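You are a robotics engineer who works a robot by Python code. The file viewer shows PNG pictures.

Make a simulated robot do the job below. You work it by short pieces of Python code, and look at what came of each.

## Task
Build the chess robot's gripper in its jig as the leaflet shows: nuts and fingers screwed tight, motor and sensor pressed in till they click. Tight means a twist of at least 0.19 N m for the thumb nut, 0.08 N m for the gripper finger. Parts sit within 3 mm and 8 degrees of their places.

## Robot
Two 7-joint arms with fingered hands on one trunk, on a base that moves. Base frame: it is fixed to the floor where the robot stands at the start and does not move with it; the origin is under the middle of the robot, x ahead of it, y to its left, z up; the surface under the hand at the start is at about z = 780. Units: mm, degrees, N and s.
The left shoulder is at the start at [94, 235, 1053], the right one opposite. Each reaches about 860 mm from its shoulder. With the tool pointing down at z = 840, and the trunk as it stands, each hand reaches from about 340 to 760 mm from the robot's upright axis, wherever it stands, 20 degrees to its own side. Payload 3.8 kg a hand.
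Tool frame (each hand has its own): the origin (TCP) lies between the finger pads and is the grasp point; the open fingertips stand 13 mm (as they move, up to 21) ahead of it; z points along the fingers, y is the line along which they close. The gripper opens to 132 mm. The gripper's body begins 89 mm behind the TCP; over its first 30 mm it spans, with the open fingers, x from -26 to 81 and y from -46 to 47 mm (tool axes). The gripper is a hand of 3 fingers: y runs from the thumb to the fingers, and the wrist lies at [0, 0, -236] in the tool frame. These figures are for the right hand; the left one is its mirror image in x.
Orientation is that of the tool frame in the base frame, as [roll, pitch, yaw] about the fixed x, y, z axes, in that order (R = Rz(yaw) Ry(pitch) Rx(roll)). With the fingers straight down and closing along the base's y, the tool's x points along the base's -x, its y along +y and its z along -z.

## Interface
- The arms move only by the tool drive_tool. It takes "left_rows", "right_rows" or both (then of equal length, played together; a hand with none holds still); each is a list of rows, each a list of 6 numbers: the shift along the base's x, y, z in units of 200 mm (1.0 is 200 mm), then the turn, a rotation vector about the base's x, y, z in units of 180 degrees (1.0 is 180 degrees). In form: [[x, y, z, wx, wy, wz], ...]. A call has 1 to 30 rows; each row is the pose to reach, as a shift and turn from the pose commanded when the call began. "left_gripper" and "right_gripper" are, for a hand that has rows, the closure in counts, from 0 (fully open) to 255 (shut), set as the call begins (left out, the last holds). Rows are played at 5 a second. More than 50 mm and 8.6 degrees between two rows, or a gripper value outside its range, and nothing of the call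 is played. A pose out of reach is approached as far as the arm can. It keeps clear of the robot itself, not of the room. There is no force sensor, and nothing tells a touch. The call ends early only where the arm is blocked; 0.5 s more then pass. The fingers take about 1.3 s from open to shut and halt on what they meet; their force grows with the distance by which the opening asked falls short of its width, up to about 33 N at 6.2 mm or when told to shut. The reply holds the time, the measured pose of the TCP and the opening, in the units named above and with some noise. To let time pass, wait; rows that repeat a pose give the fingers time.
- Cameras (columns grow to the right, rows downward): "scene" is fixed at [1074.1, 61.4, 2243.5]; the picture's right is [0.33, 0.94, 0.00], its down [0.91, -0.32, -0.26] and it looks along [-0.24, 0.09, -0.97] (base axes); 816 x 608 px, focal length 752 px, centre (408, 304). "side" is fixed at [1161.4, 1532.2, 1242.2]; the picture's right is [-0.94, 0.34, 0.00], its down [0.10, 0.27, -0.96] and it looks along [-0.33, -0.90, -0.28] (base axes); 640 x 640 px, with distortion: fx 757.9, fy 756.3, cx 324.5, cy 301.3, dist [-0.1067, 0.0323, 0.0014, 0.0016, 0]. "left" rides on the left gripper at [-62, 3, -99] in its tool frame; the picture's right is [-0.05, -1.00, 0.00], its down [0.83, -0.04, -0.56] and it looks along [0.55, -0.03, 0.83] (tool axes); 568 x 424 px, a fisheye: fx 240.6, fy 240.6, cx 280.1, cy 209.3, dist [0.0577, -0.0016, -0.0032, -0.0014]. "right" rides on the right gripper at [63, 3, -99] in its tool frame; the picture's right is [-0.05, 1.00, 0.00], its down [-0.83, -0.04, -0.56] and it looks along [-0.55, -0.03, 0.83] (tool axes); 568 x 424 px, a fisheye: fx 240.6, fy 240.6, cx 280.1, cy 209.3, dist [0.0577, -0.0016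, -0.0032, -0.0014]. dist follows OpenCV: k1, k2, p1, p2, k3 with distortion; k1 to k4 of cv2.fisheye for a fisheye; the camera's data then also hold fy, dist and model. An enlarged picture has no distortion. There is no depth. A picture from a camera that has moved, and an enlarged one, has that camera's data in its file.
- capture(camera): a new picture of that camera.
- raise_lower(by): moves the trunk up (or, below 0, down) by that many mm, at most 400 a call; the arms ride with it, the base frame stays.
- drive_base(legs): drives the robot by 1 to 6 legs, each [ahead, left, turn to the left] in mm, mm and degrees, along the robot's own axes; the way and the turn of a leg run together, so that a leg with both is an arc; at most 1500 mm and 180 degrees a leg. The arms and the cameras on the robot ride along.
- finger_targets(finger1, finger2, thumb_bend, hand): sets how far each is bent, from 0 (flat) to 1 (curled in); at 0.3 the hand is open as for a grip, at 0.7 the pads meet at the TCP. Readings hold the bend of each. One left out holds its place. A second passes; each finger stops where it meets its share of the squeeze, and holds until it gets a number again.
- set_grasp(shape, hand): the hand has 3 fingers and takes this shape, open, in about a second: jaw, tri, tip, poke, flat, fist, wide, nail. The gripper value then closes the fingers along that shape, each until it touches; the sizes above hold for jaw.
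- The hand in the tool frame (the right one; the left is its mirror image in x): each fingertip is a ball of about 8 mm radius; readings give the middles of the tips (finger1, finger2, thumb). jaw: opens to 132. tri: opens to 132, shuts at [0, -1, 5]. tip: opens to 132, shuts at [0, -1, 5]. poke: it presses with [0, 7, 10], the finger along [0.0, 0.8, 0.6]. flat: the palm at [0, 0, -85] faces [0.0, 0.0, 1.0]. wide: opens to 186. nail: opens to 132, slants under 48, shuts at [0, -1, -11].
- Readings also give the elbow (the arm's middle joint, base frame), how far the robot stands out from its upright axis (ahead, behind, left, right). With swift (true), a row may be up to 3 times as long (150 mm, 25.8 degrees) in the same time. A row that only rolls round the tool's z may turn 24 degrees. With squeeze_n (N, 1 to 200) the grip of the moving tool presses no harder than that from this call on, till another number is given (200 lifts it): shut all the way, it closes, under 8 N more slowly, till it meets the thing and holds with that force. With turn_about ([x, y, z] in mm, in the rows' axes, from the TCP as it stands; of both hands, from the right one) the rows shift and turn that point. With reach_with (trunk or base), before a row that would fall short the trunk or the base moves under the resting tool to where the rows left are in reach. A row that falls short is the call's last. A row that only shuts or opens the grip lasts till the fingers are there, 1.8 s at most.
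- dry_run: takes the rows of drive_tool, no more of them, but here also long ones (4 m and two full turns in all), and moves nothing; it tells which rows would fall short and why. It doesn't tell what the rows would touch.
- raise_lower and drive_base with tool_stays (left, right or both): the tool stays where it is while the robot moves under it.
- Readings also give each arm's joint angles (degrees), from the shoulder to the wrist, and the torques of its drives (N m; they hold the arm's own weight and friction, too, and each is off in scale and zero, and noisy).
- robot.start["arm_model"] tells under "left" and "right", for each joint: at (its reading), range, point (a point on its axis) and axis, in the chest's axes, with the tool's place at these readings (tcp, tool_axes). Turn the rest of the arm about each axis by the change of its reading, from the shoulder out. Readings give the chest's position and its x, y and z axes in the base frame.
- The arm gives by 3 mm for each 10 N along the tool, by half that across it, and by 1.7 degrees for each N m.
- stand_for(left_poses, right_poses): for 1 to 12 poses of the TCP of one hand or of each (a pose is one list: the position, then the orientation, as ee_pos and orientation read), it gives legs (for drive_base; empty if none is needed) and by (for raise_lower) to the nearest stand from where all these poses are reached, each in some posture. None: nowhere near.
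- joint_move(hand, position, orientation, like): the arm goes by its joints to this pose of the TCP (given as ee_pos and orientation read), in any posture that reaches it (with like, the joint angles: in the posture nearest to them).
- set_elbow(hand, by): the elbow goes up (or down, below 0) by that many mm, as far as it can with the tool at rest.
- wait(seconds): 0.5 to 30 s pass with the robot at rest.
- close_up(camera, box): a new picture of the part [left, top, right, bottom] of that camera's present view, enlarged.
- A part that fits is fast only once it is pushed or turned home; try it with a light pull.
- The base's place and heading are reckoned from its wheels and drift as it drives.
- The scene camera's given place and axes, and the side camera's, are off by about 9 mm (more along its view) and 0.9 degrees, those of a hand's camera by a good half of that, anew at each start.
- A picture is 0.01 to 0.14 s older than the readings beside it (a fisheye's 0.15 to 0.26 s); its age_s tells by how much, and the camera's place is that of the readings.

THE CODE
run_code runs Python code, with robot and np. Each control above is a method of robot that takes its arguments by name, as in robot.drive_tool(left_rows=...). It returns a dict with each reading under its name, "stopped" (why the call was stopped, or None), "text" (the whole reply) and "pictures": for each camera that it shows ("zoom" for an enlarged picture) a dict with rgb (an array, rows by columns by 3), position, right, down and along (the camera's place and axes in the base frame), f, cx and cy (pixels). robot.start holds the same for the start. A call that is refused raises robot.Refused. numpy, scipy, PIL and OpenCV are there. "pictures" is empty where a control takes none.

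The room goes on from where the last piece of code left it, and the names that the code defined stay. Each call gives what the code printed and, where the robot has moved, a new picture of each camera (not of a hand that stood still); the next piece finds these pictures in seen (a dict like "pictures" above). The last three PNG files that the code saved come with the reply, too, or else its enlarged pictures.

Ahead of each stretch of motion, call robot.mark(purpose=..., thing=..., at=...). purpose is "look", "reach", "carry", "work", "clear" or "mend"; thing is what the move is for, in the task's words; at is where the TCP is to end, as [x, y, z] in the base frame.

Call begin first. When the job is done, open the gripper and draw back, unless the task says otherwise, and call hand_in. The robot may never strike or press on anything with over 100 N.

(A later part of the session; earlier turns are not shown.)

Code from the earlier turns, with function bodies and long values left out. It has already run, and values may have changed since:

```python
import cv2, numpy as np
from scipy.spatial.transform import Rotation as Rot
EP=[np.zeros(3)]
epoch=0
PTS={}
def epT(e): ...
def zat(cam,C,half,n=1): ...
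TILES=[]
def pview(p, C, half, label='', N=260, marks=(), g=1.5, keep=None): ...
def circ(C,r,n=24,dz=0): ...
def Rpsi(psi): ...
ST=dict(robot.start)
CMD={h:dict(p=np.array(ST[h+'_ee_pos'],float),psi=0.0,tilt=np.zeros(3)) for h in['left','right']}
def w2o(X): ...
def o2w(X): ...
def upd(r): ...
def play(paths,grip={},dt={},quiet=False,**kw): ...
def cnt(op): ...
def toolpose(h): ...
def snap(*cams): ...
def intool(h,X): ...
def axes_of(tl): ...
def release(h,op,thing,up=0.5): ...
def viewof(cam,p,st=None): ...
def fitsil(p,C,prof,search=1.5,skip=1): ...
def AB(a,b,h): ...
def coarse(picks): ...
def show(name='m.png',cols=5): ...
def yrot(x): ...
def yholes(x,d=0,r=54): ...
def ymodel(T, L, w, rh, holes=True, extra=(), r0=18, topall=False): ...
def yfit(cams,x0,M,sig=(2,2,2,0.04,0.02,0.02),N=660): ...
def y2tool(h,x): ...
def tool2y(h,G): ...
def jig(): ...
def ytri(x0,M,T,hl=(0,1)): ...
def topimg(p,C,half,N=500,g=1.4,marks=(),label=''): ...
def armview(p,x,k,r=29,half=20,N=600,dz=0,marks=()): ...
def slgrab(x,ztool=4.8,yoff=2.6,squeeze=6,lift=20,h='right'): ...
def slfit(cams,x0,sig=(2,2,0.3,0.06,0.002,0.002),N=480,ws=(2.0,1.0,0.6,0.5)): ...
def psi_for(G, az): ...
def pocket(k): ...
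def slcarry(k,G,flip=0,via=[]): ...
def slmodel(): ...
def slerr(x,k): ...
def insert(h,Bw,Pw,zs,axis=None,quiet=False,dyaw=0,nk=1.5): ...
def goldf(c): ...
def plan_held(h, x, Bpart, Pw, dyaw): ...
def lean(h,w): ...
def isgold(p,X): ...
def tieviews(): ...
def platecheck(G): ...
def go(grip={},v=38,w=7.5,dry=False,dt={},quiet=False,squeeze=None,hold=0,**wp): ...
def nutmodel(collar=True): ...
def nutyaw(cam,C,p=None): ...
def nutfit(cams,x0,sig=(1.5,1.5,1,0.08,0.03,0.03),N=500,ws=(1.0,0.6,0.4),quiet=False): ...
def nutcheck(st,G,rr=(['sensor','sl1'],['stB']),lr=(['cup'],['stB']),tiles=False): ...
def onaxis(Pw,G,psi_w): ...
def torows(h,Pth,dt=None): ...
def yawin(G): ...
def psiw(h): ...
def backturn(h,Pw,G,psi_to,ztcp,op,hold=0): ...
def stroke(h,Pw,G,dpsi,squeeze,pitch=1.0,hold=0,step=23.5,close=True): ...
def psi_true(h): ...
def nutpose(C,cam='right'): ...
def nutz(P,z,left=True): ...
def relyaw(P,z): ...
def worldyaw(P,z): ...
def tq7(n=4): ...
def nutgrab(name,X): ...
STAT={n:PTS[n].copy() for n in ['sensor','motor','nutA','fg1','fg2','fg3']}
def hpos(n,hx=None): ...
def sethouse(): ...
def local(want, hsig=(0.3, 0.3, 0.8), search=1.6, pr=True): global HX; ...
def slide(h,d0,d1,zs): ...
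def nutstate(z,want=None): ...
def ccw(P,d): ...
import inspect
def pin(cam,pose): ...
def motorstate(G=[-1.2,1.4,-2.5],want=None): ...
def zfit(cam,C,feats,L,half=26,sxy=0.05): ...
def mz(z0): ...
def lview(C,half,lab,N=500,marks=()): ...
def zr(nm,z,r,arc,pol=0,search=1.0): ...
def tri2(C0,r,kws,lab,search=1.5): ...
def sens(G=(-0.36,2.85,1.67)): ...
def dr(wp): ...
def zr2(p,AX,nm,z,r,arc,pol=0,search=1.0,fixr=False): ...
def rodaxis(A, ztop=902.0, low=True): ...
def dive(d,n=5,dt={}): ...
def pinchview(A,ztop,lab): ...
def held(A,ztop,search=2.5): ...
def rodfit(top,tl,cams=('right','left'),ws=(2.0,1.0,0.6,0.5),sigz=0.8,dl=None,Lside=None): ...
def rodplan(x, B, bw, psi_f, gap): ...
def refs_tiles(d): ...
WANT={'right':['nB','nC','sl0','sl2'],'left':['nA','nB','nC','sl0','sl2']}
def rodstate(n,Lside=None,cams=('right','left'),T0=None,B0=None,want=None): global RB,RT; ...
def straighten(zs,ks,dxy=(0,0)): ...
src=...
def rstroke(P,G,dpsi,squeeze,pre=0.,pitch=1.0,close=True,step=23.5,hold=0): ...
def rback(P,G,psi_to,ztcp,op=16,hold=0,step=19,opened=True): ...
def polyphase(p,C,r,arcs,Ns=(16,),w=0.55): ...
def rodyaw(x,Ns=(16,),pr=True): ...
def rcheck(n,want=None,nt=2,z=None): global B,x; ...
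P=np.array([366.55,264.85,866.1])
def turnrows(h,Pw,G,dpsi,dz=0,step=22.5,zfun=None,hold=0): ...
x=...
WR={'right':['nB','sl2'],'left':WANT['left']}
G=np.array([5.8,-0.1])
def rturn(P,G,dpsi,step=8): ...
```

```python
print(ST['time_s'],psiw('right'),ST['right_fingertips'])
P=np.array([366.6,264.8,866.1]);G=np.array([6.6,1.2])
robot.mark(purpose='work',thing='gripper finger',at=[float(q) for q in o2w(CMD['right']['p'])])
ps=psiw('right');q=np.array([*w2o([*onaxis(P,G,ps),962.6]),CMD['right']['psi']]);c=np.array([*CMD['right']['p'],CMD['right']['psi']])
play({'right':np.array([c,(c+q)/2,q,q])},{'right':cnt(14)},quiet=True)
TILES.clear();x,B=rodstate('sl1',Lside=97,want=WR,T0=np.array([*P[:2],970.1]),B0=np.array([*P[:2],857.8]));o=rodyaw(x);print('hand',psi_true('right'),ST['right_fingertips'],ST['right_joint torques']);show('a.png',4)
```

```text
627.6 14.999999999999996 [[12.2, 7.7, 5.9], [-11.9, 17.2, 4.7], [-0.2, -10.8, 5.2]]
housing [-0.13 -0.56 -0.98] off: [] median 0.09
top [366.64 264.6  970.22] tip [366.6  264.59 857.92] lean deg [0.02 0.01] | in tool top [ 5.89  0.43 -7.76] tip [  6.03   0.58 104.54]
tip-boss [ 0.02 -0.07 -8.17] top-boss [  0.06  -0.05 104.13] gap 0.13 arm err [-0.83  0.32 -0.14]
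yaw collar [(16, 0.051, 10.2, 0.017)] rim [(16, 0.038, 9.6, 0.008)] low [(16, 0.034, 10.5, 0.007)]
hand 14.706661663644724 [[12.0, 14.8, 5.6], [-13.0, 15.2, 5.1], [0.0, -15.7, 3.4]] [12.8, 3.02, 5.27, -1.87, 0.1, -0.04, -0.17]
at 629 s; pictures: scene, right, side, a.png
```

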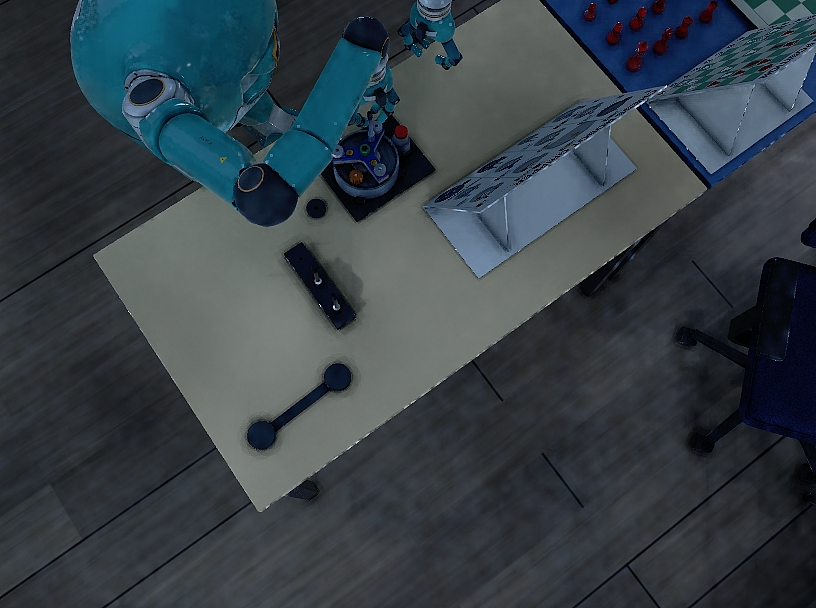

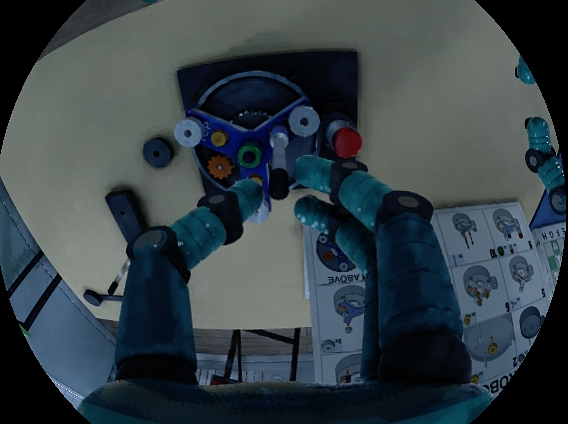

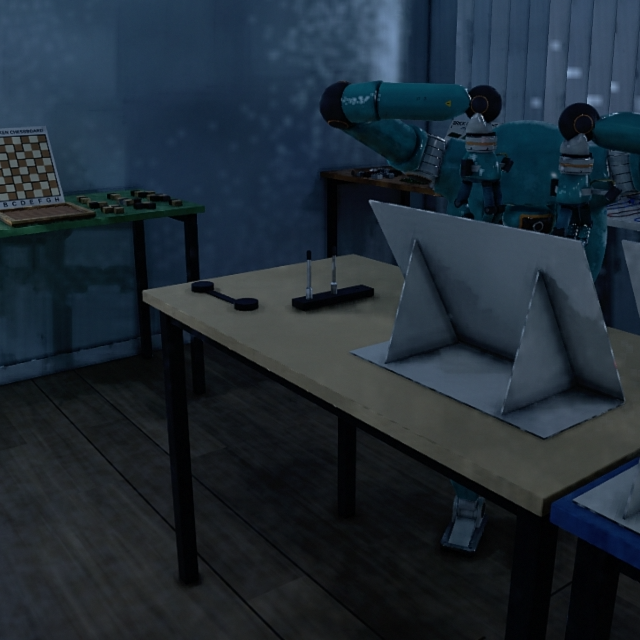

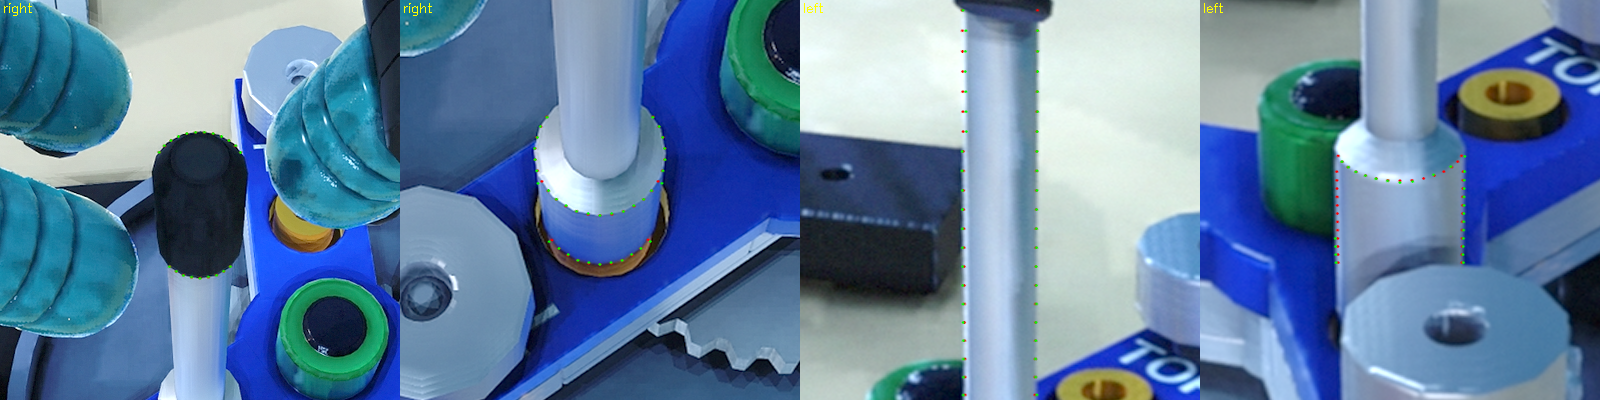

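```python
G=np.array([7.1,1.7])
ps=psiw('right');q=np.array([*w2o([*onaxis(P,G,ps),962.6]),CMD['right']['psi']])
play({'right':np.array([q,q])},quiet=True)
G=np.array([6.8,1.4])
def rrows(P,G,angs):
    pw=psiw('right');z=CMD['right']['p'][2];return np.array([[*w2o([*onaxis(P,G,pw+a),z]),CMD['right']['psi']+a] for a in angs])
play({'right':rrows(P,G,[-1,-4,-9,-15,-21,-24,-24])},{'right':255},quiet=True,squeeze_n=33)
print(ST['right_joint torques'])
y=rcheck('sl1',WR,nt=4,z=970.1);pinchview(P,970.1,'pinch');print(ST['right_joint torques']);show('a.png',5)
```

```text
[13.68, 2.88, 6.1, -2.49, 0.06, -0.05, -0.12]
tq7 [-0.12, -0.12, -0.04, -0.18] mean -0.115
housing [-0.24 -0.58 -0.99] off: [] median 0.10
top [366.16 265.2  970.4 ] tip [366.93 264.19 858.11] lean deg [-0.39  0.52] | in tool top [ 7.67  1.46 -8.04] tip [  6.78   0.81 104.25]
tip-boss [ 0.45 -0.45 -7.99] top-boss [ -0.32   0.57 104.31] gap 0.31 arm err [ 0.42  0.21 -0.24]
yaw collar [(16, 0.051, 9.5, 0.016)] rim [(16, 0.053, 13.1, 0.09)] low [(16, 0.037, 8.6, 0.006)]
hand psi -8.9 rod-hand 18.4 [[12.4, 11.2, 6.0], [-12.2, -0.1, 2.1], [-0.8, -6.7, 2.6]]
[13.94, 2.4, 5.24, -1.7, 0.03, -0.06, -0.18]
at 633 s; pictures: scene, right, side, a.png
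```

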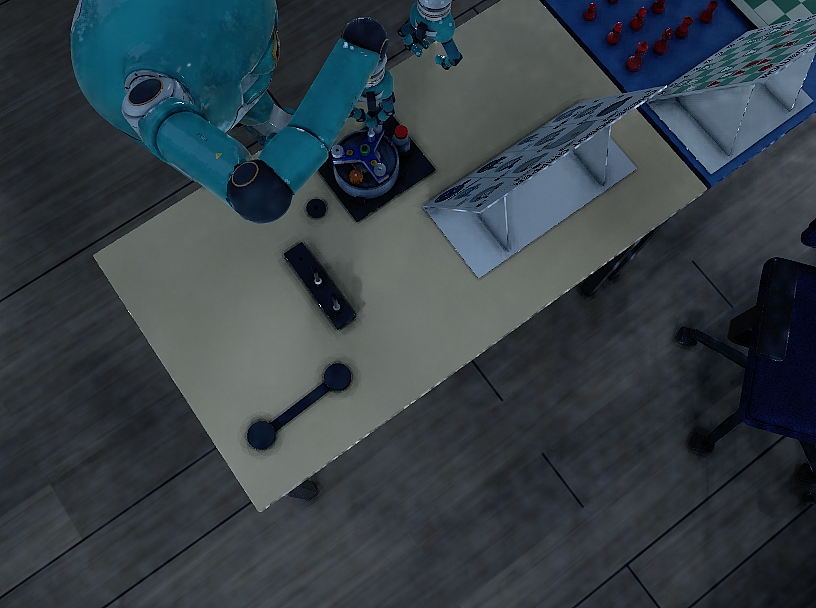

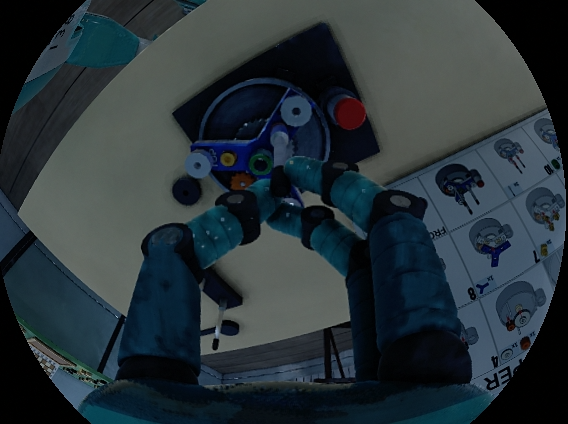

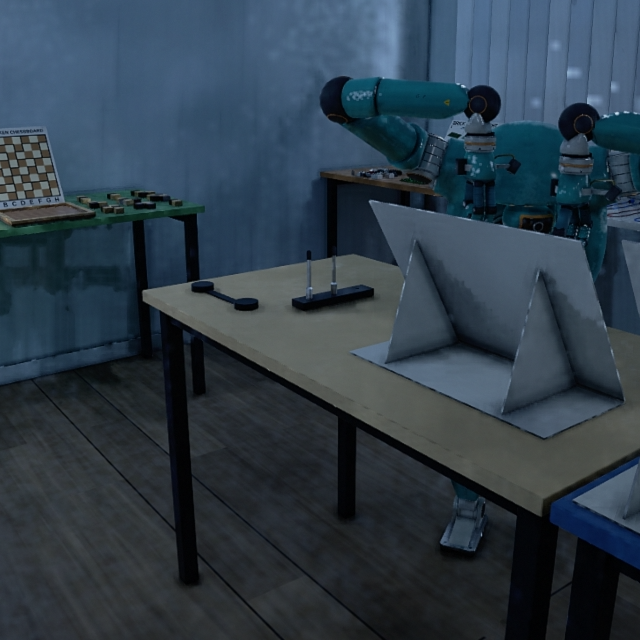

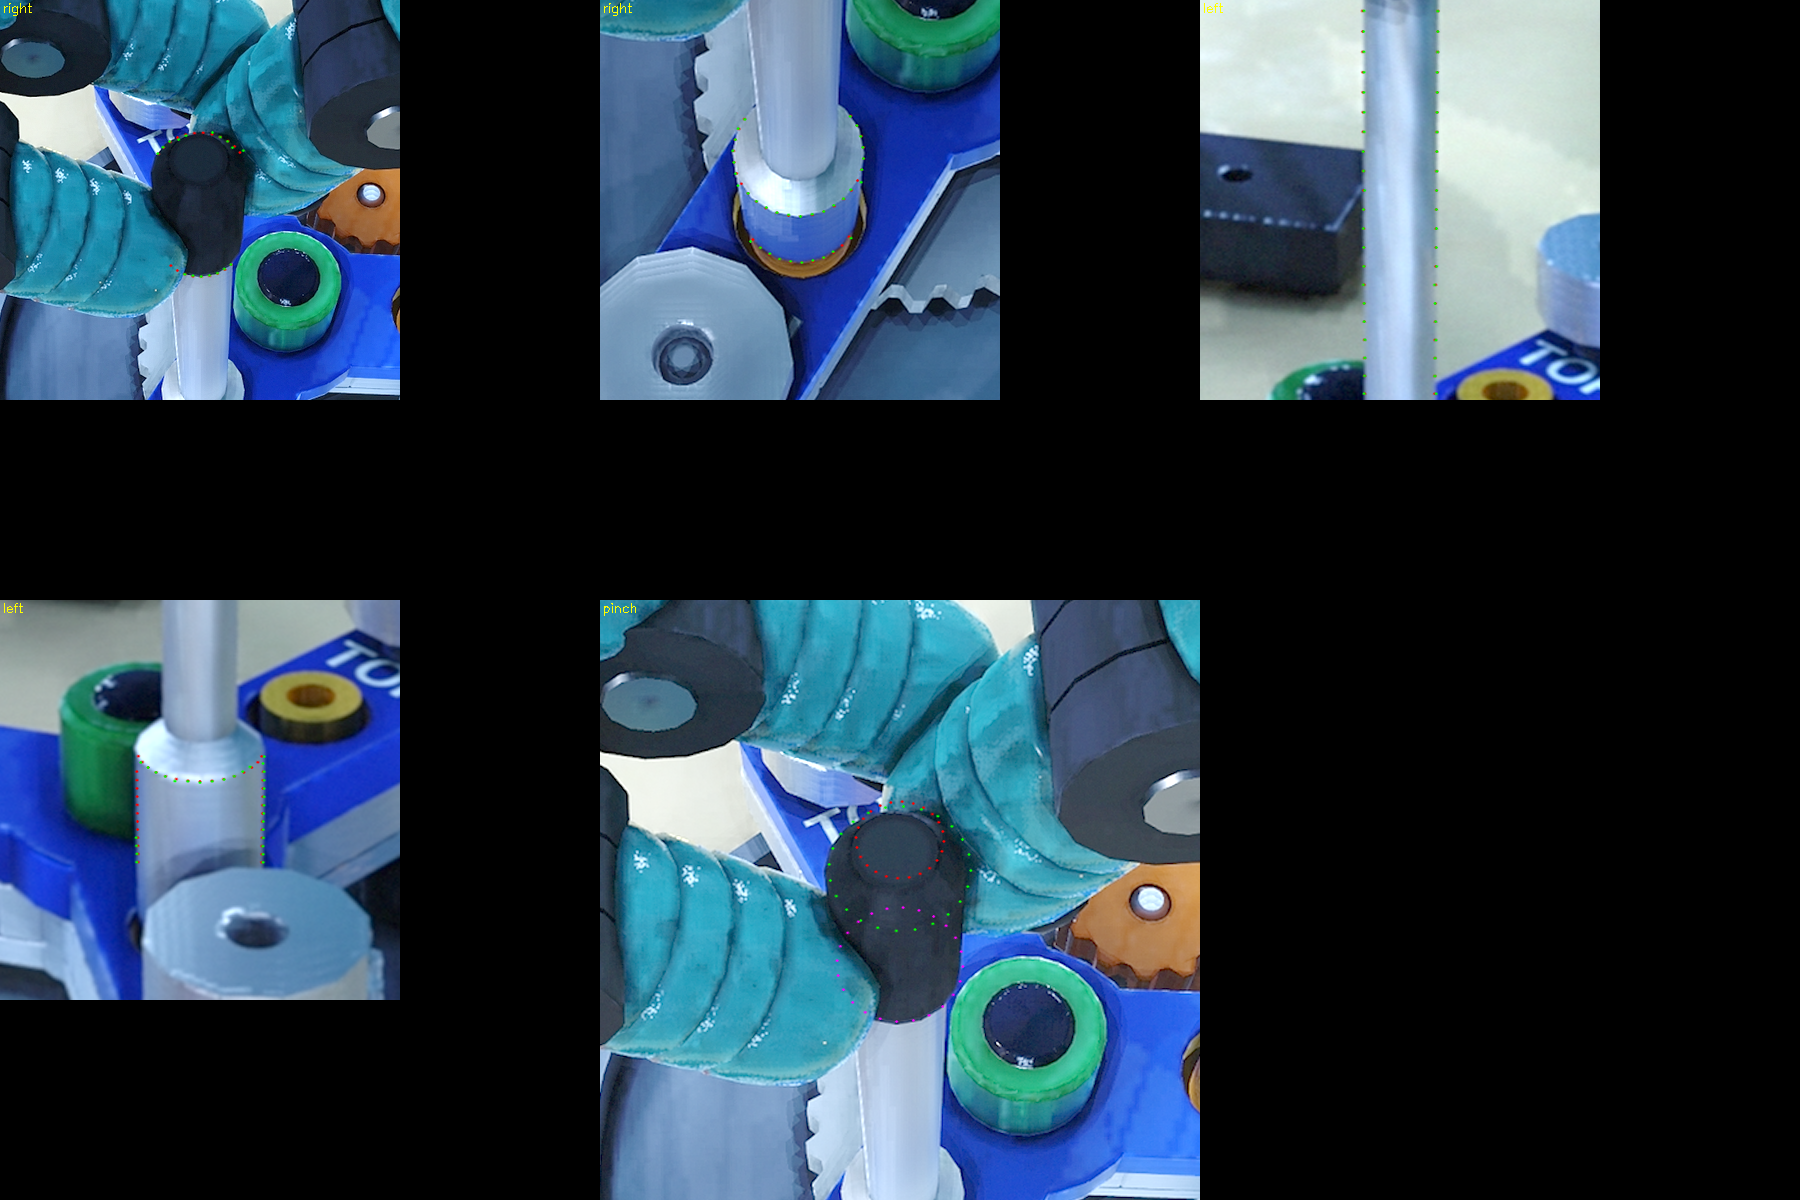

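```python
G=np.array([6.9,1.5])
play({'right':rrows(P,G,[-3,-8,-11,-11])},quiet=True)
print(ST['right_joint torques'])
y=rcheck('sl1',{'right':['nB'],'left':WANT['left']},nt=3,z=970.1);print(ST['right_joint torques']);show('a.png',5)
```

```text
[12.77, 2.43, 5.27, -1.94, 0.11, 0.02, -0.14]
tq7 [-0.14, -0.05, -0.09] mean -0.093
housing [-0.32 -0.6  -1.02] off: [] median 0.10
top [365.31 264.74 970.24] tip [366.84 264.11 857.95] lean deg [-0.78  0.32] | in tool top [ 8.6   0.7  -8.22] tip [  6.7    0.57 104.06]
tip-boss [ 0.42 -0.51 -8.14] top-boss [ -1.11   0.11 104.14] gap 0.14 arm err [ 0.57  0.12 -0.6 ]
yaw collar [(16, 0.053, 9.1, 0.013)] rim [(16, 0.044, 8.9, 0.021)] low [(16, 0.039, 8.4, 0.007)]
hand psi -19.9 rod-hand 6.5 [[11.8, 9.5, 4.6], [-11.9, -2.4, 1.7], [-0.2, -6.6, 2.6]]
[13.22, 2.2, 5.16, -2.12, 0.2, -0.04, -0.09]
at 635 s; pictures: scene, right, side, a.png
```

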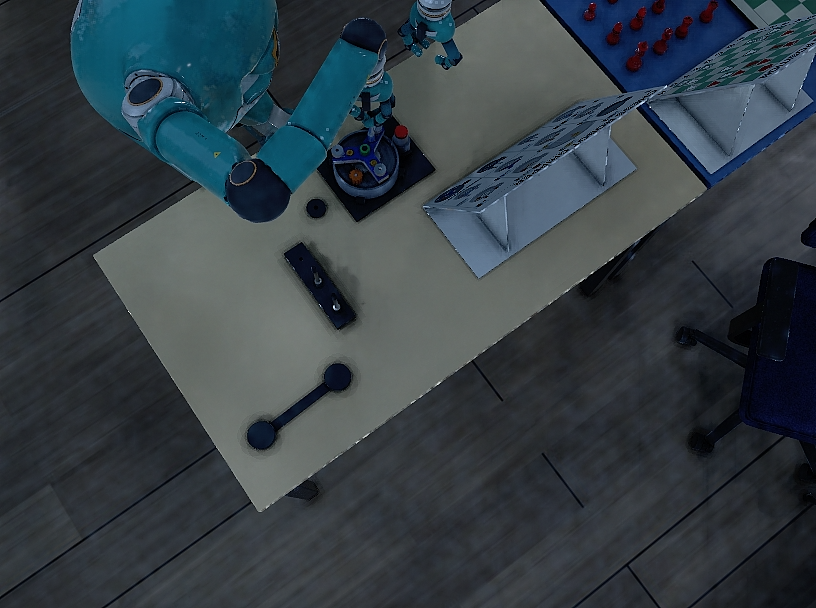

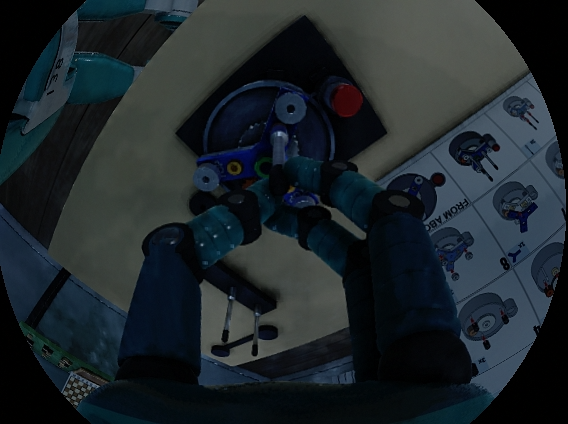

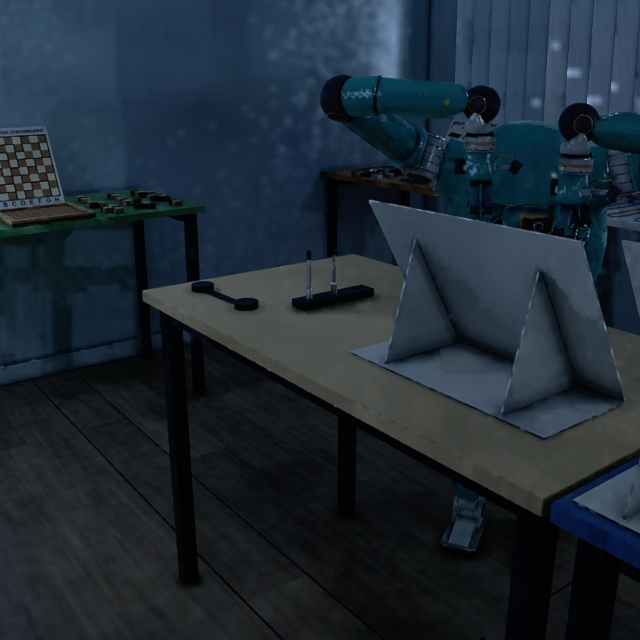

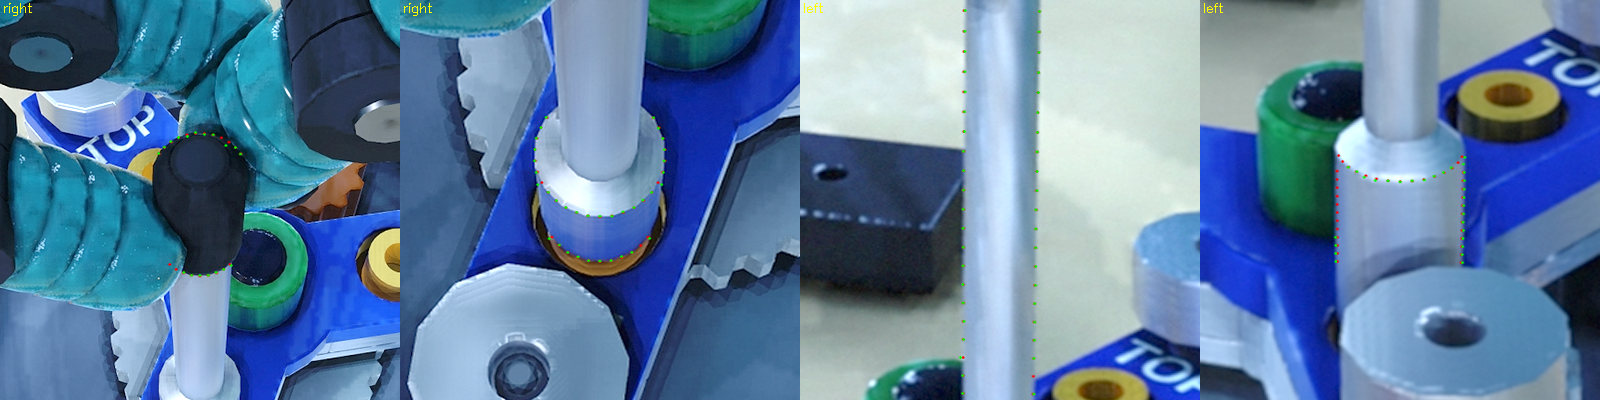

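```python
HX=np.array([-0.15,-0.45,-0.97]);sethouse()
def Rslant(A,al): return Rot.from_rotvec(np.radians(al)*np.array([-np.sin(np.radians(A)),np.cos(np.radians(A)),0]))*Rpsi(A)
print(Rslant(0,60).as_matrix())
def slantpose(Pw,zg,A,al,Gt):
    # world pose that puts the tool point Gt on the rod's axis at height zg, the wrist towards azimuth A, the tool al from upright
    R=Rslant(A,al);return np.array([Pw[0],Pw[1],zg])-R.apply(Gt),R
CR={'R':None}
def curR(): return CR['R'] if CR['R'] is not None else Rpsi(CMD['right']['psi'])
def prow(poses,p0=None,R0=None):
    Re=Rot.from_matrix(epT(EP[epoch])[0]);p0=CMD['right']['p'] if p0 is None else p0;R0=curR() if R0 is None else R0
    return [[float(v) for v in [*((w2o(p)-p0)/200),*((Re.inv()*R*R0.inv()).as_rotvec()/np.pi)]] for p,R in poses]
def pplay(poses,grip=None,dry=False,**kw):
    Re=Rot.from_matrix(epT(EP[epoch])[0])
    if dry: 
        k=max(1,int(np.ceil(len(poses)/30)));return robot.dry_run(right_rows=prow(poses[(len(poses)-1)%k::k]))['text']
    for i in range(0,len(poses),30):
        ch=poses[i:i+30];a={'right_gripper':int(round(grip))} if grip is not None and i==0 else {}
        r=upd(robot.drive_tool(right_rows=prow(ch),**a,**kw));CMD['right']['p']=w2o(ch[-1][0]);CR['R']=Re.inv()*ch[-1][1]
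        if r.get('stopped') or 'short' in r['text']: print(r['text'][:600]);raise RuntimeError('stopped')
    print('q',ST['right_joint angles'],'tq',ST['right_joint torques'],'tips',ST['right_fingertips'],'elbow',o2w(np.array(ST['right_elbow'])),'err',np.array(ST['right_ee_pos'])-CMD['right']['p'])
def ease(n):
    v=np.ones(n);v[0]=v[-1]=0.5;return np.cumsum(v)/v.sum()
GW=np.array([0,0.7,4.3]);ZG=970.1-16.3
def toslant(Pw,A0,z0,G0,A1,al1,z1,G1,al0=0,step=7.5):
    n=int(np.ceil(np.hypot(A1-A0,al1-al0)/step))+1;return [slantpose(Pw,z0+(z1-z0)*u,A0+(A1-A0)*u,al0+(al1-al0)*u,np.array(G0)+(np.array(G1)-G0)*u) for u in ease(n)]
ps=psiw('right');z0=CMD['right']['p'][2]-4.3;G0=np.array([6.9,1.5,4.3]);print(ps,slantpose(P,z0,ps,0,G0)[0],o2w(CMD['right']['p']))
for al in [60,52]:
  for A1 in [15,25,35,45]:
    a=toslant(P,ps,z0,G0,A1,al,ZG,GW);print(al,A1,len(a),pplay(a,dry=True)[:260].replace('\n',' | '))
  a=toslant(P,ps,z0,G0,20,al,ZG,GW);b_=toslant(P,20,ZG,GW,-110,al,ZG,GW,al0=al,step=8.2);print(al,len(a),len(b_),robot.dry_run(right_rows=prow(a[1::2]+b_))['text'][:700],len(a[1::2]))
```

```text
[[-0.5   0.   -0.87]
 [ 0.    1.    0.  ]
 [ 0.87  0.   -0.5 ]]
-20.000000000000004 [372.57 261.03 962.6 ] [372.57 261.03 962.6 ]
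60 15 11 every row is in reach | right fingertips at the last pose, as now bent (base frame): [[339.0, 265.0, 964.0], [358.0, 258.0, 945.0], [352.0, 251.0, 954.0]]
60 25 11 every row is in reach | right fingertips at the last pose, as now bent (base frame): [[338.0, 263.0, 964.0], [357.0, 260.0, 945.0], [353.0, 252.0, 954.0]]
60 35 12 every row is in reach | right fingertips at the last pose, as now bent (base frame): [[337.0, 261.0, 964.0], [357.0, 261.0, 945.0], [354.0, 253.0, 954.0]]
60 45 13 every row is in reach | right fingertips at the last pose, as now bent (base frame): [[337.0, 260.0, 964.0], [356.0, 263.0, 945.0], [355.0, 254.0, 954.0]]
60 11 17 right hand would fall short: row 16, 17, 18, 19, 20, 21, 22 (row 16: joint 4 at its end (1 is at the shoulder); short by 1.0 mm and 8.0 degrees; the last pose is in reach with the trunk moved by -200.0 mm; with reach_with the robot looks for a place from which the rows are in reach)
right fingertips at the last pose, as now bent (base frame): [[359.0, 261.0, 964.0], [343.0, 250.0, 945.0], [341.0, 259.0, 954.0]] 5
52 15 10 every row is in reach | right fingertips at the last pose, as now bent (base frame): [[338.0, 265.0, 962.0], [359.0, 258.0, 946.0], [352.0, 251.0, 954.0]]
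52 25 11 every row is in reach | right fingertips at the last pose, as now bent (base frame): [[337.0, 263.0, 962.0], [358.0, 260.0, 946.0], [353.0, 252.0, 954.0]]
52 35 12 every row is in reach | right fingertips at the last pose, as now bent (base frame): [[336.0, 261.0, 962.0], [358.0, 262.0, 946.0], [354.0, 252.0, 954.0]]
52 45 13 every row is in reach | right fingertips at the last pose, as now bent (base frame): [[336.0, 259.0, 962.0], [357.0, 264.0, 946.0], [355.0, 254.0, 954.0]]
52 10 17 right hand would fall short: row 16, 17, 18, 19, 20, 21, 22 (row 16: joint 4 at its end (1 is at the shoulder); short by 1.0 mm and 5.0 degrees; the last pose is in reach with the trunk moved by -100.0 mm; with reach_with the robot looks for a place from which the rows are in reach)
right fingertips at the last pose, as now bent (base frame): [[360.0, 263.0, 962.0], [343.0, 249.0, 946.0], [341.0, 259.0, 954.0]] 5
at 635 s; pictures: scene, side
```

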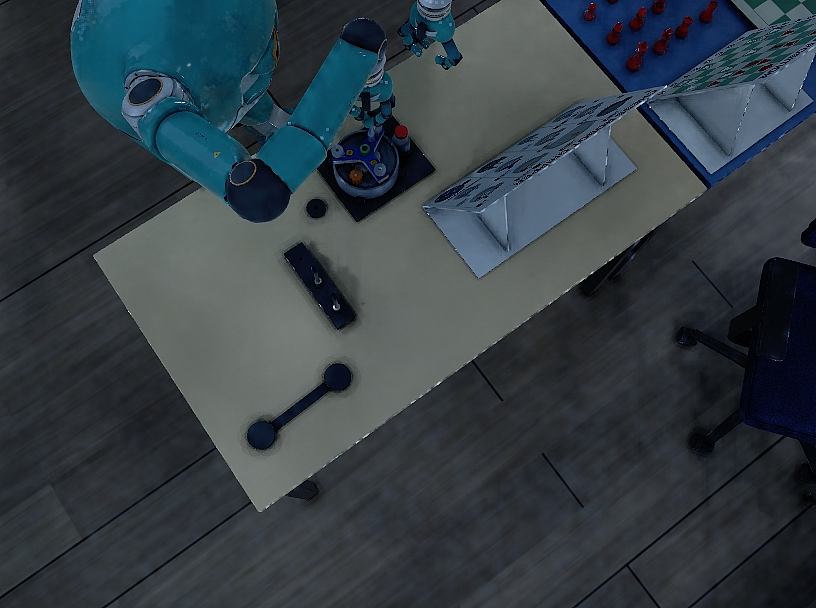

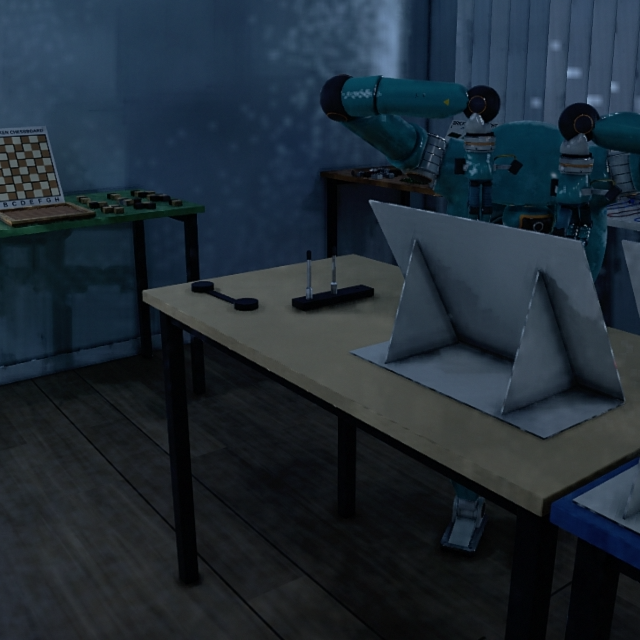

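```python
P=np.array([366.6,264.65,866.1])
a=toslant(P,ps,z0,G0,30,60,ZG,GW);first=[slantpose(P,z0,ps,0,G0)]
robot.mark(purpose='reach',thing='gripper finger',at=[float(q) for q in a[-1][0]])
print(pplay(first+a,dry=True)[:60])
pplay(first+a+a[-1:]*3,grip=cnt(23))
snap('right','left','side');TILES.clear();refs_tiles({'right':['nA','nB','nC','sl0','sl2','sensor'],'left':['nA','nB','nC','sl0','sl2']});show('b.png',6)
p=zat('right',[*P[:2],950],40,n=3);pview(p,[*P[:2],950],38,'right',N=660,g=2,marks=[circ([*P[:2],970.1],3),circ([*P[:2],950],5),circ([*P[:2],888.1],7)])
p=zat('left',[*P[:2],945],40,n=3);pview(p,[*P[:2],945],38,'left',N=660,g=1.5)
show('a.png',3)
```

```text
every row is in reach
right fingertips at the last pose, as 
q [112.6, 50.3, -72.1, 78.6, 150.9, -105.3, -7.0] tq [16.71, 5.4, 5.77, 0.4, 0.82, -0.05, -0.09] tips [[11.7, 19.3, 4.9], [-12.2, 19.2, 4.8], [0.2, -19.5, 3.6]] elbow [ 586.05   73.04 1063.7 ] err [ 0.51 -0.47 -0.65]
at 639 s; pictures: scene, right, side, b.png, a.png
```

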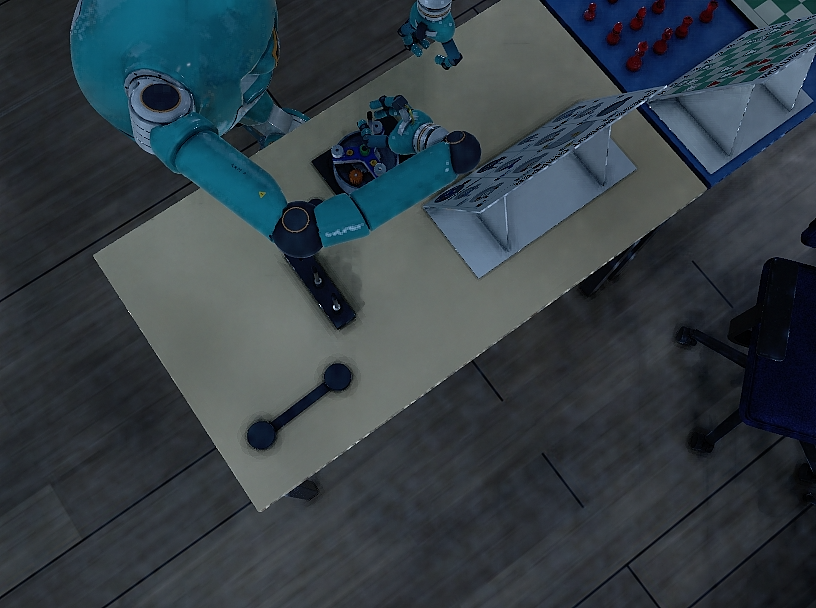

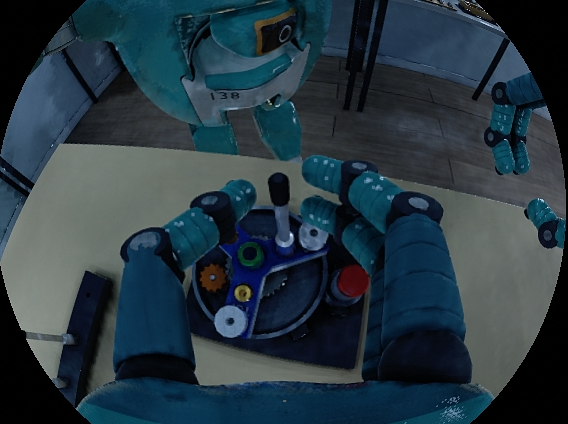

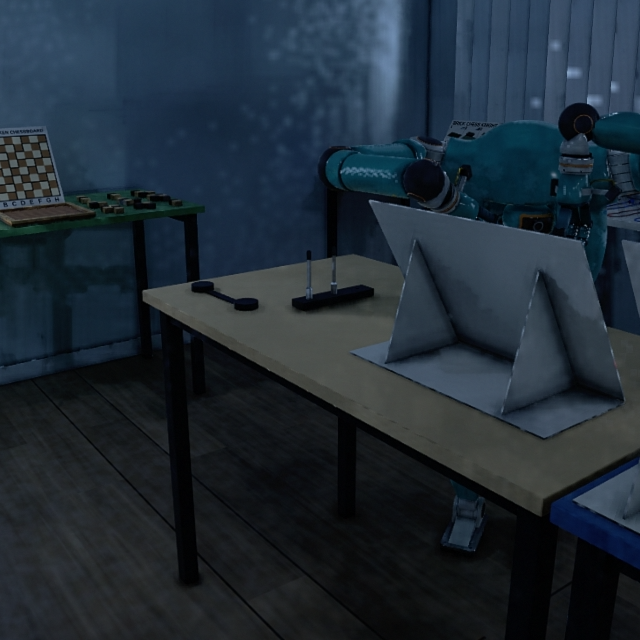

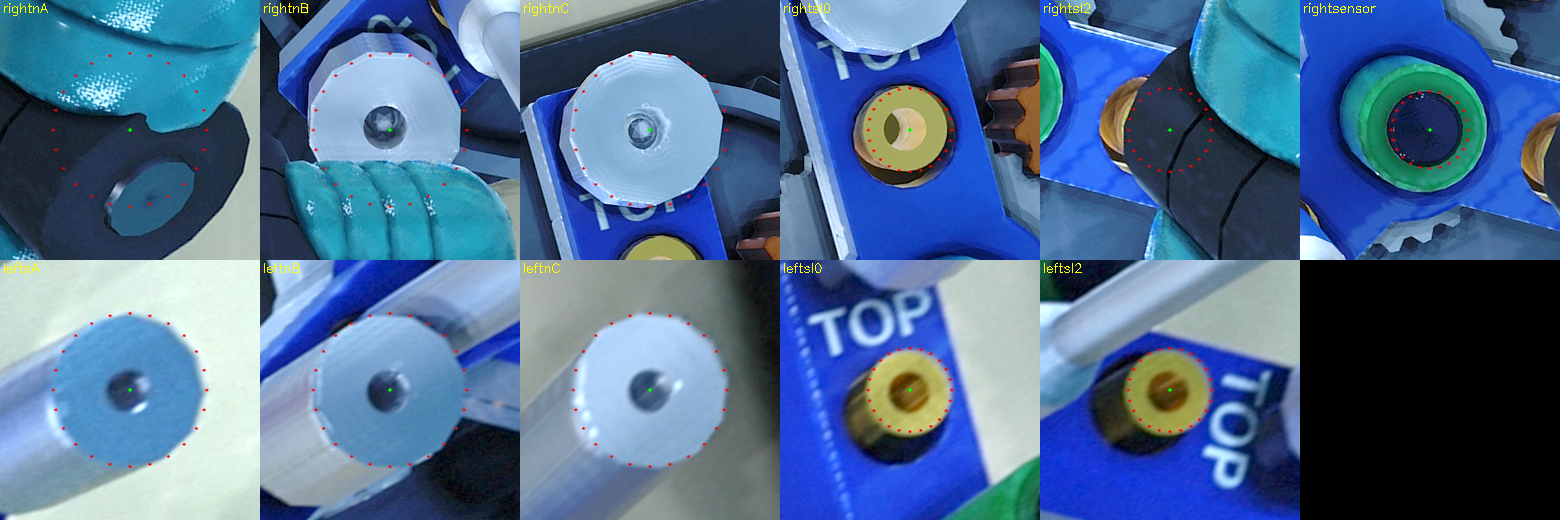

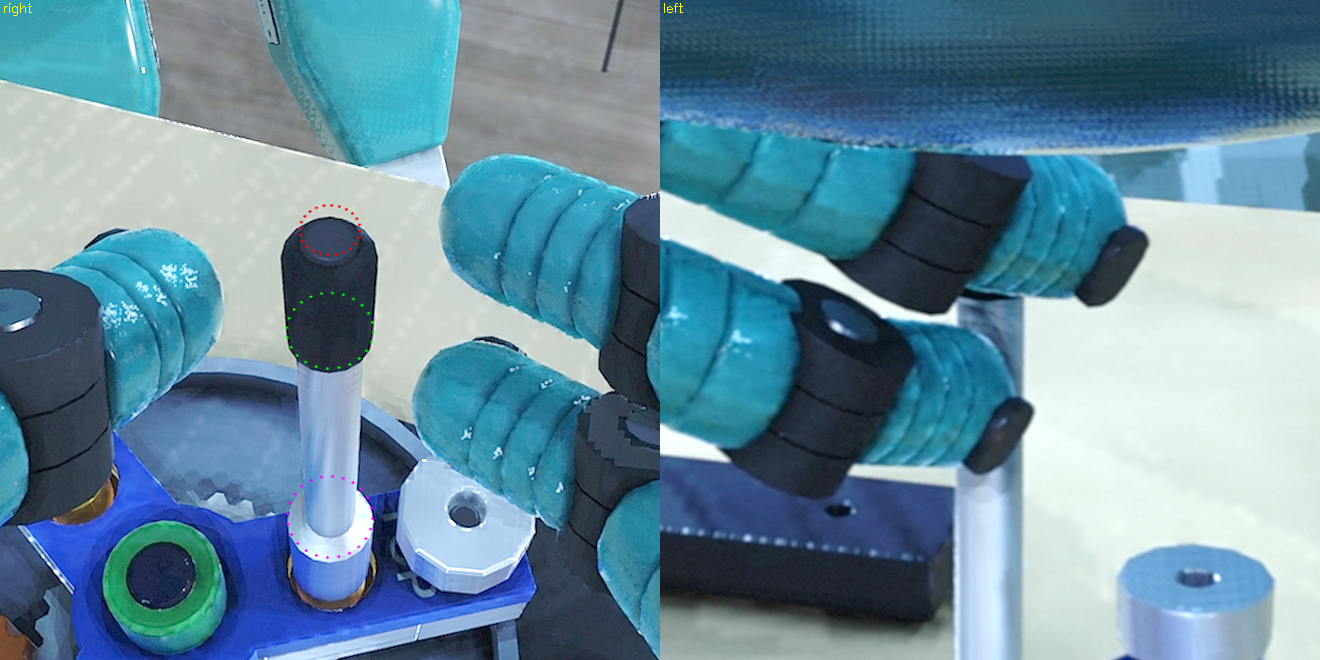

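```python
STAT['sensor']=PTS['ctr']+[0,0,14.2];PTS['sensor']=STAT['sensor'].copy()
def slantstate(n,want,z=970.1,nt=0,ref=None):
    global x,B
    if nt: tq7(nt)
    TILES.clear();snap('right','left');local(want,search=1.6,hsig=(0.15,0.15,0.3));TILES.clear()
    x,B=rodfit([*P[:2],z],[0,0],Lside=97);a=axes_of(x[3:])[2];Q=x[:3]-a*16.3;t,R=toolpose('right')
    print('grip point in tool',intool('right',Q),'axis in tool',R.T@a,'top off',x[:2]-P[:2],'gap %.2f'%(x[2]-104-PTS[n][2]),'arm err',t-o2w(CMD['right']['p']))
    o=rodyaw(x);return o[0][0][2]
WS={'right':['nC','sl0','sensor'],'left':WANT['left']}
y0=slantstate('sl1',WS);show('a.png',4);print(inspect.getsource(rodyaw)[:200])
```

```text
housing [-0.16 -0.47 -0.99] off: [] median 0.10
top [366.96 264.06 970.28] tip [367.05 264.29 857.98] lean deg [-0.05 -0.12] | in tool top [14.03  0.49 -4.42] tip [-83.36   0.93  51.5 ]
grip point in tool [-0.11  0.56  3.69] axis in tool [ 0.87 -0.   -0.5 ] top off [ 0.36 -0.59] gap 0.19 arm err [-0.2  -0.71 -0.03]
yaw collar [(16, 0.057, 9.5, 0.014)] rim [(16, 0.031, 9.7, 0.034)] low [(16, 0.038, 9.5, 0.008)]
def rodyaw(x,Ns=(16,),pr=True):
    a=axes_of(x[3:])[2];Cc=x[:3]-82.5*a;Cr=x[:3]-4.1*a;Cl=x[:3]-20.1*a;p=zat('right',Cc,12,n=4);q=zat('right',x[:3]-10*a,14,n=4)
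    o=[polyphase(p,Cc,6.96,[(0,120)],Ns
at 639 s; pictures: a.png
```

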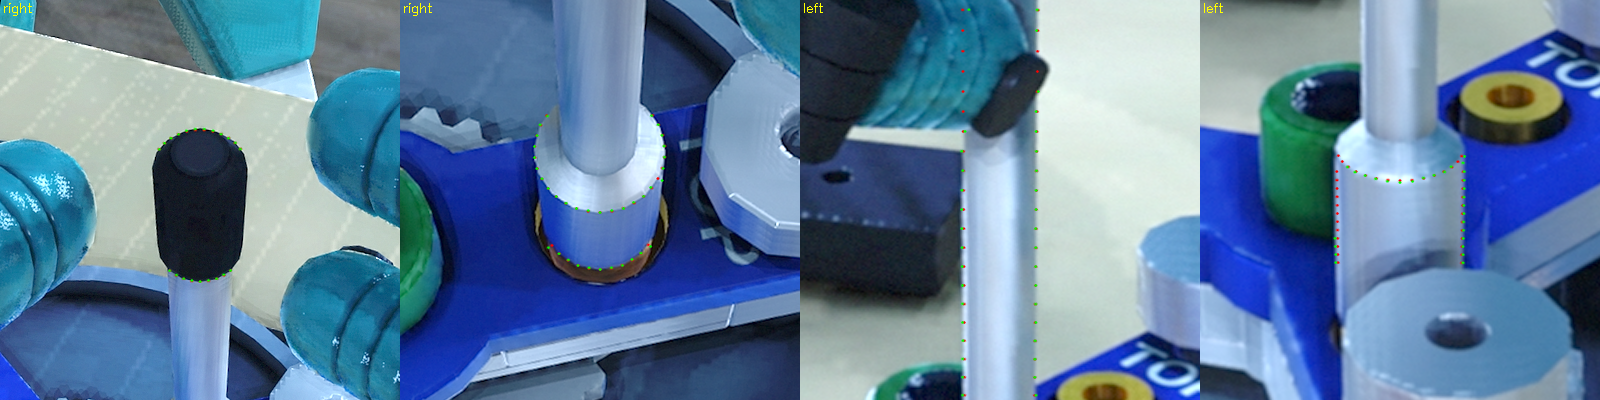

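```python
P=np.array([366.85,264.45,866.1]);A=30.
robot.mark(purpose='work',thing='gripper finger',at=[float(q) for q in slantpose(P,ZG,-50,60,GW)[0]])
def swing(A0,A1,close=False,hold=1,step=6.5,al=60):
    po=toslant(P,A0,ZG,GW,A1,al,ZG,GW,al0=al,step=step)
    if close:
        Re=Rot.from_matrix(epT(EP[epoch])[0]);po=[(o2w(CMD['right']['p']),Re*curR())]+po
    t=pplay(po,dry=True)
    if 'every row' not in t: print(t[:300]);raise RuntimeError('dry')
    pplay(po+po[-1:]*hold,grip=255 if close else None,**({'squeeze_n':33} if close else {}));return A1
A=swing(A,12,close=True)
y1=slantstate('sl1',WS,nt=2);print('turned',(y0-y1)%22.5)
p=zat('right',[*P[:2],955],30,n=3);pview(p,[*P[:2],955],26,'right',N=400,g=2);show('a.png',5)
```

```text
q [108.5, 61.6, -69.8, 91.2, 152.1, -88.9, 2.4] tq [15.3, 4.53, 6.79, 0.02, 1.35, 0.11, -0.08] tips [[11.0, 9.1, 5.1], [-11.7, 11.2, 5.5], [0.2, -6.9, 3.8]] elbow [ 616.03   12.05 1066.4 ] err [-0.8  -0.92 -1.35]
tq7 [-0.08, -0.02] mean -0.050
housing [-0.16 -0.48 -1.  ] off: [] median 0.10
top [367.6  266.83 970.34] tip [366.93 264.42 858.06] lean deg [0.34 1.23] | in tool top [13.92  3.48 -5.89] tip [-82.51   1.61  51.64]
grip point in tool [-0.08  3.21  2.46] axis in tool [ 0.86  0.02 -0.51] top off [0.75 2.38] gap 0.24 arm err [-0.42 -0.75 -0.59]
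yaw collar [(16, 0.054, 9.0, 0.014)] rim [(16, 0.029, 10.3, 0.022)] low [(16, 0.035, 7.0, 0.018)]
turned 0.5
at 642 s; pictures: scene, right, side, a.png
```

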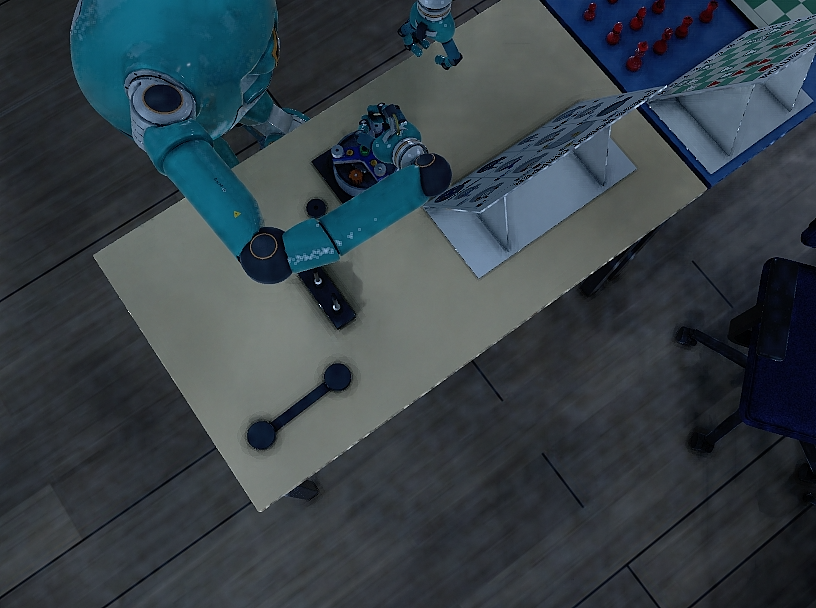

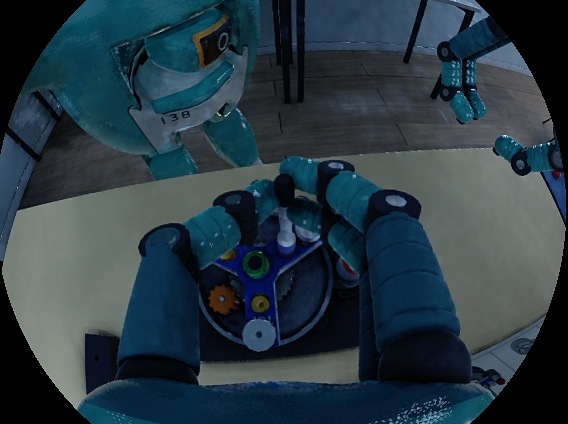

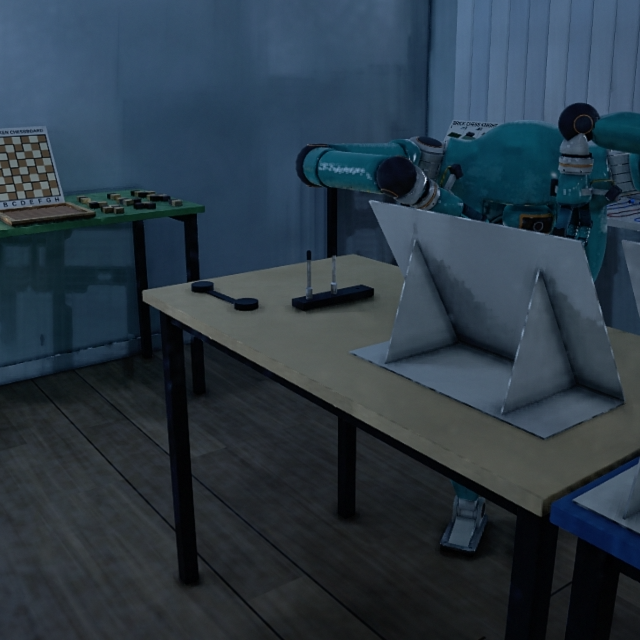

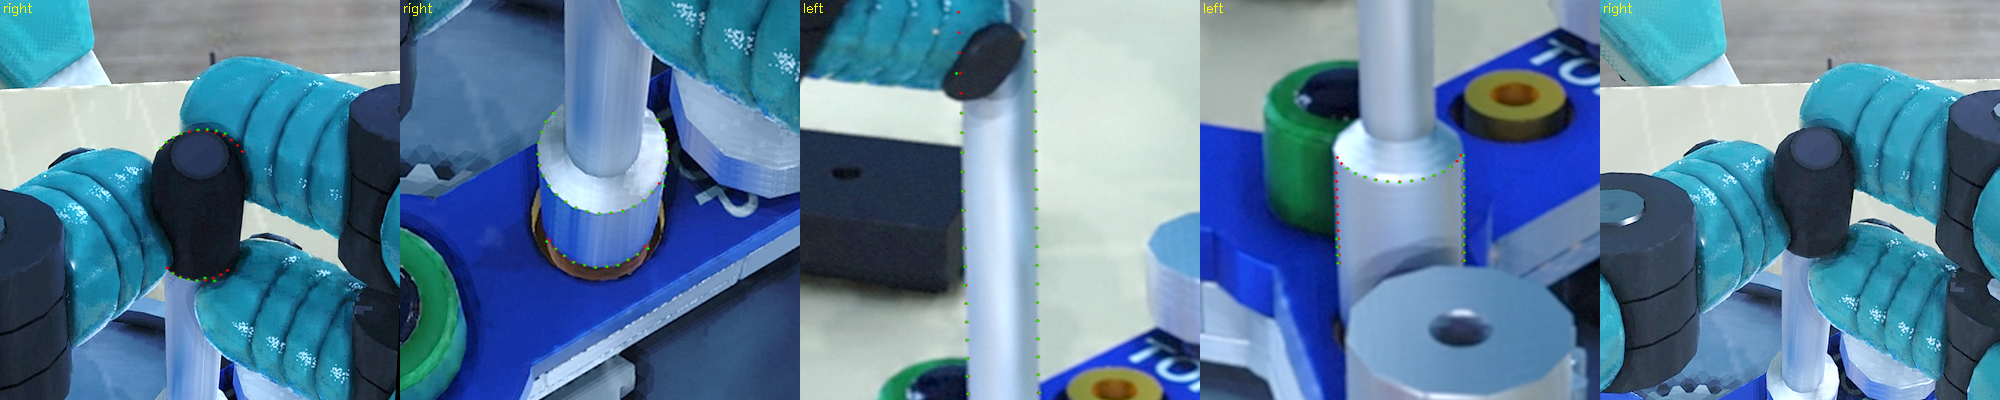

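```python
GW=np.array([0,1.9,3.8])
A=swing(A,-8)
y2=slantstate('sl1',WS,nt=3);print('turned',(y1-y2)%22.5)
p=zat('right',[*P[:2],955],30,n=3);pview(p,[*P[:2],955],26,'right',N=400,g=2);show('a.png',5)
```

```text
q [102.3, 73.6, -64.3, 106.3, 150.4, -69.9, 14.3] tq [14.04, 5.23, 7.0, 0.15, 1.72, 0.28, -0.01] tips [[11.0, 9.1, 5.1], [-12.8, 12.3, 4.6], [0.8, -7.7, 2.3]] elbow [ 630.42  -59.7  1061.6 ] err [-0.39  1.03 -0.6 ]
tq7 [-0.01, 0.02, -0.03] mean -0.007
housing [-0.17 -0.51 -1.02] off: [] median 0.10
top [369.18 265.57 970.25] tip [366.97 264.38 857.98] lean deg [1.13 0.6 ] | in tool top [12.86  3.54 -7.13] tip [-83.27   2.26  50.92]
grip point in tool [-1.09  3.35  1.3 ] axis in tool [ 0.86  0.01 -0.52] top off [2.33 1.12] gap 0.16 arm err [-0.86 -0.12 -0.14]
yaw collar [(16, 0.056, 9.6, 0.015)] rim [(16, 0.017, 3.9, 0.103)] low [(16, 0.04, 8.2, 0.008)]
turned 21.9
at 645 s; pictures: scene, right, side, a.png
```

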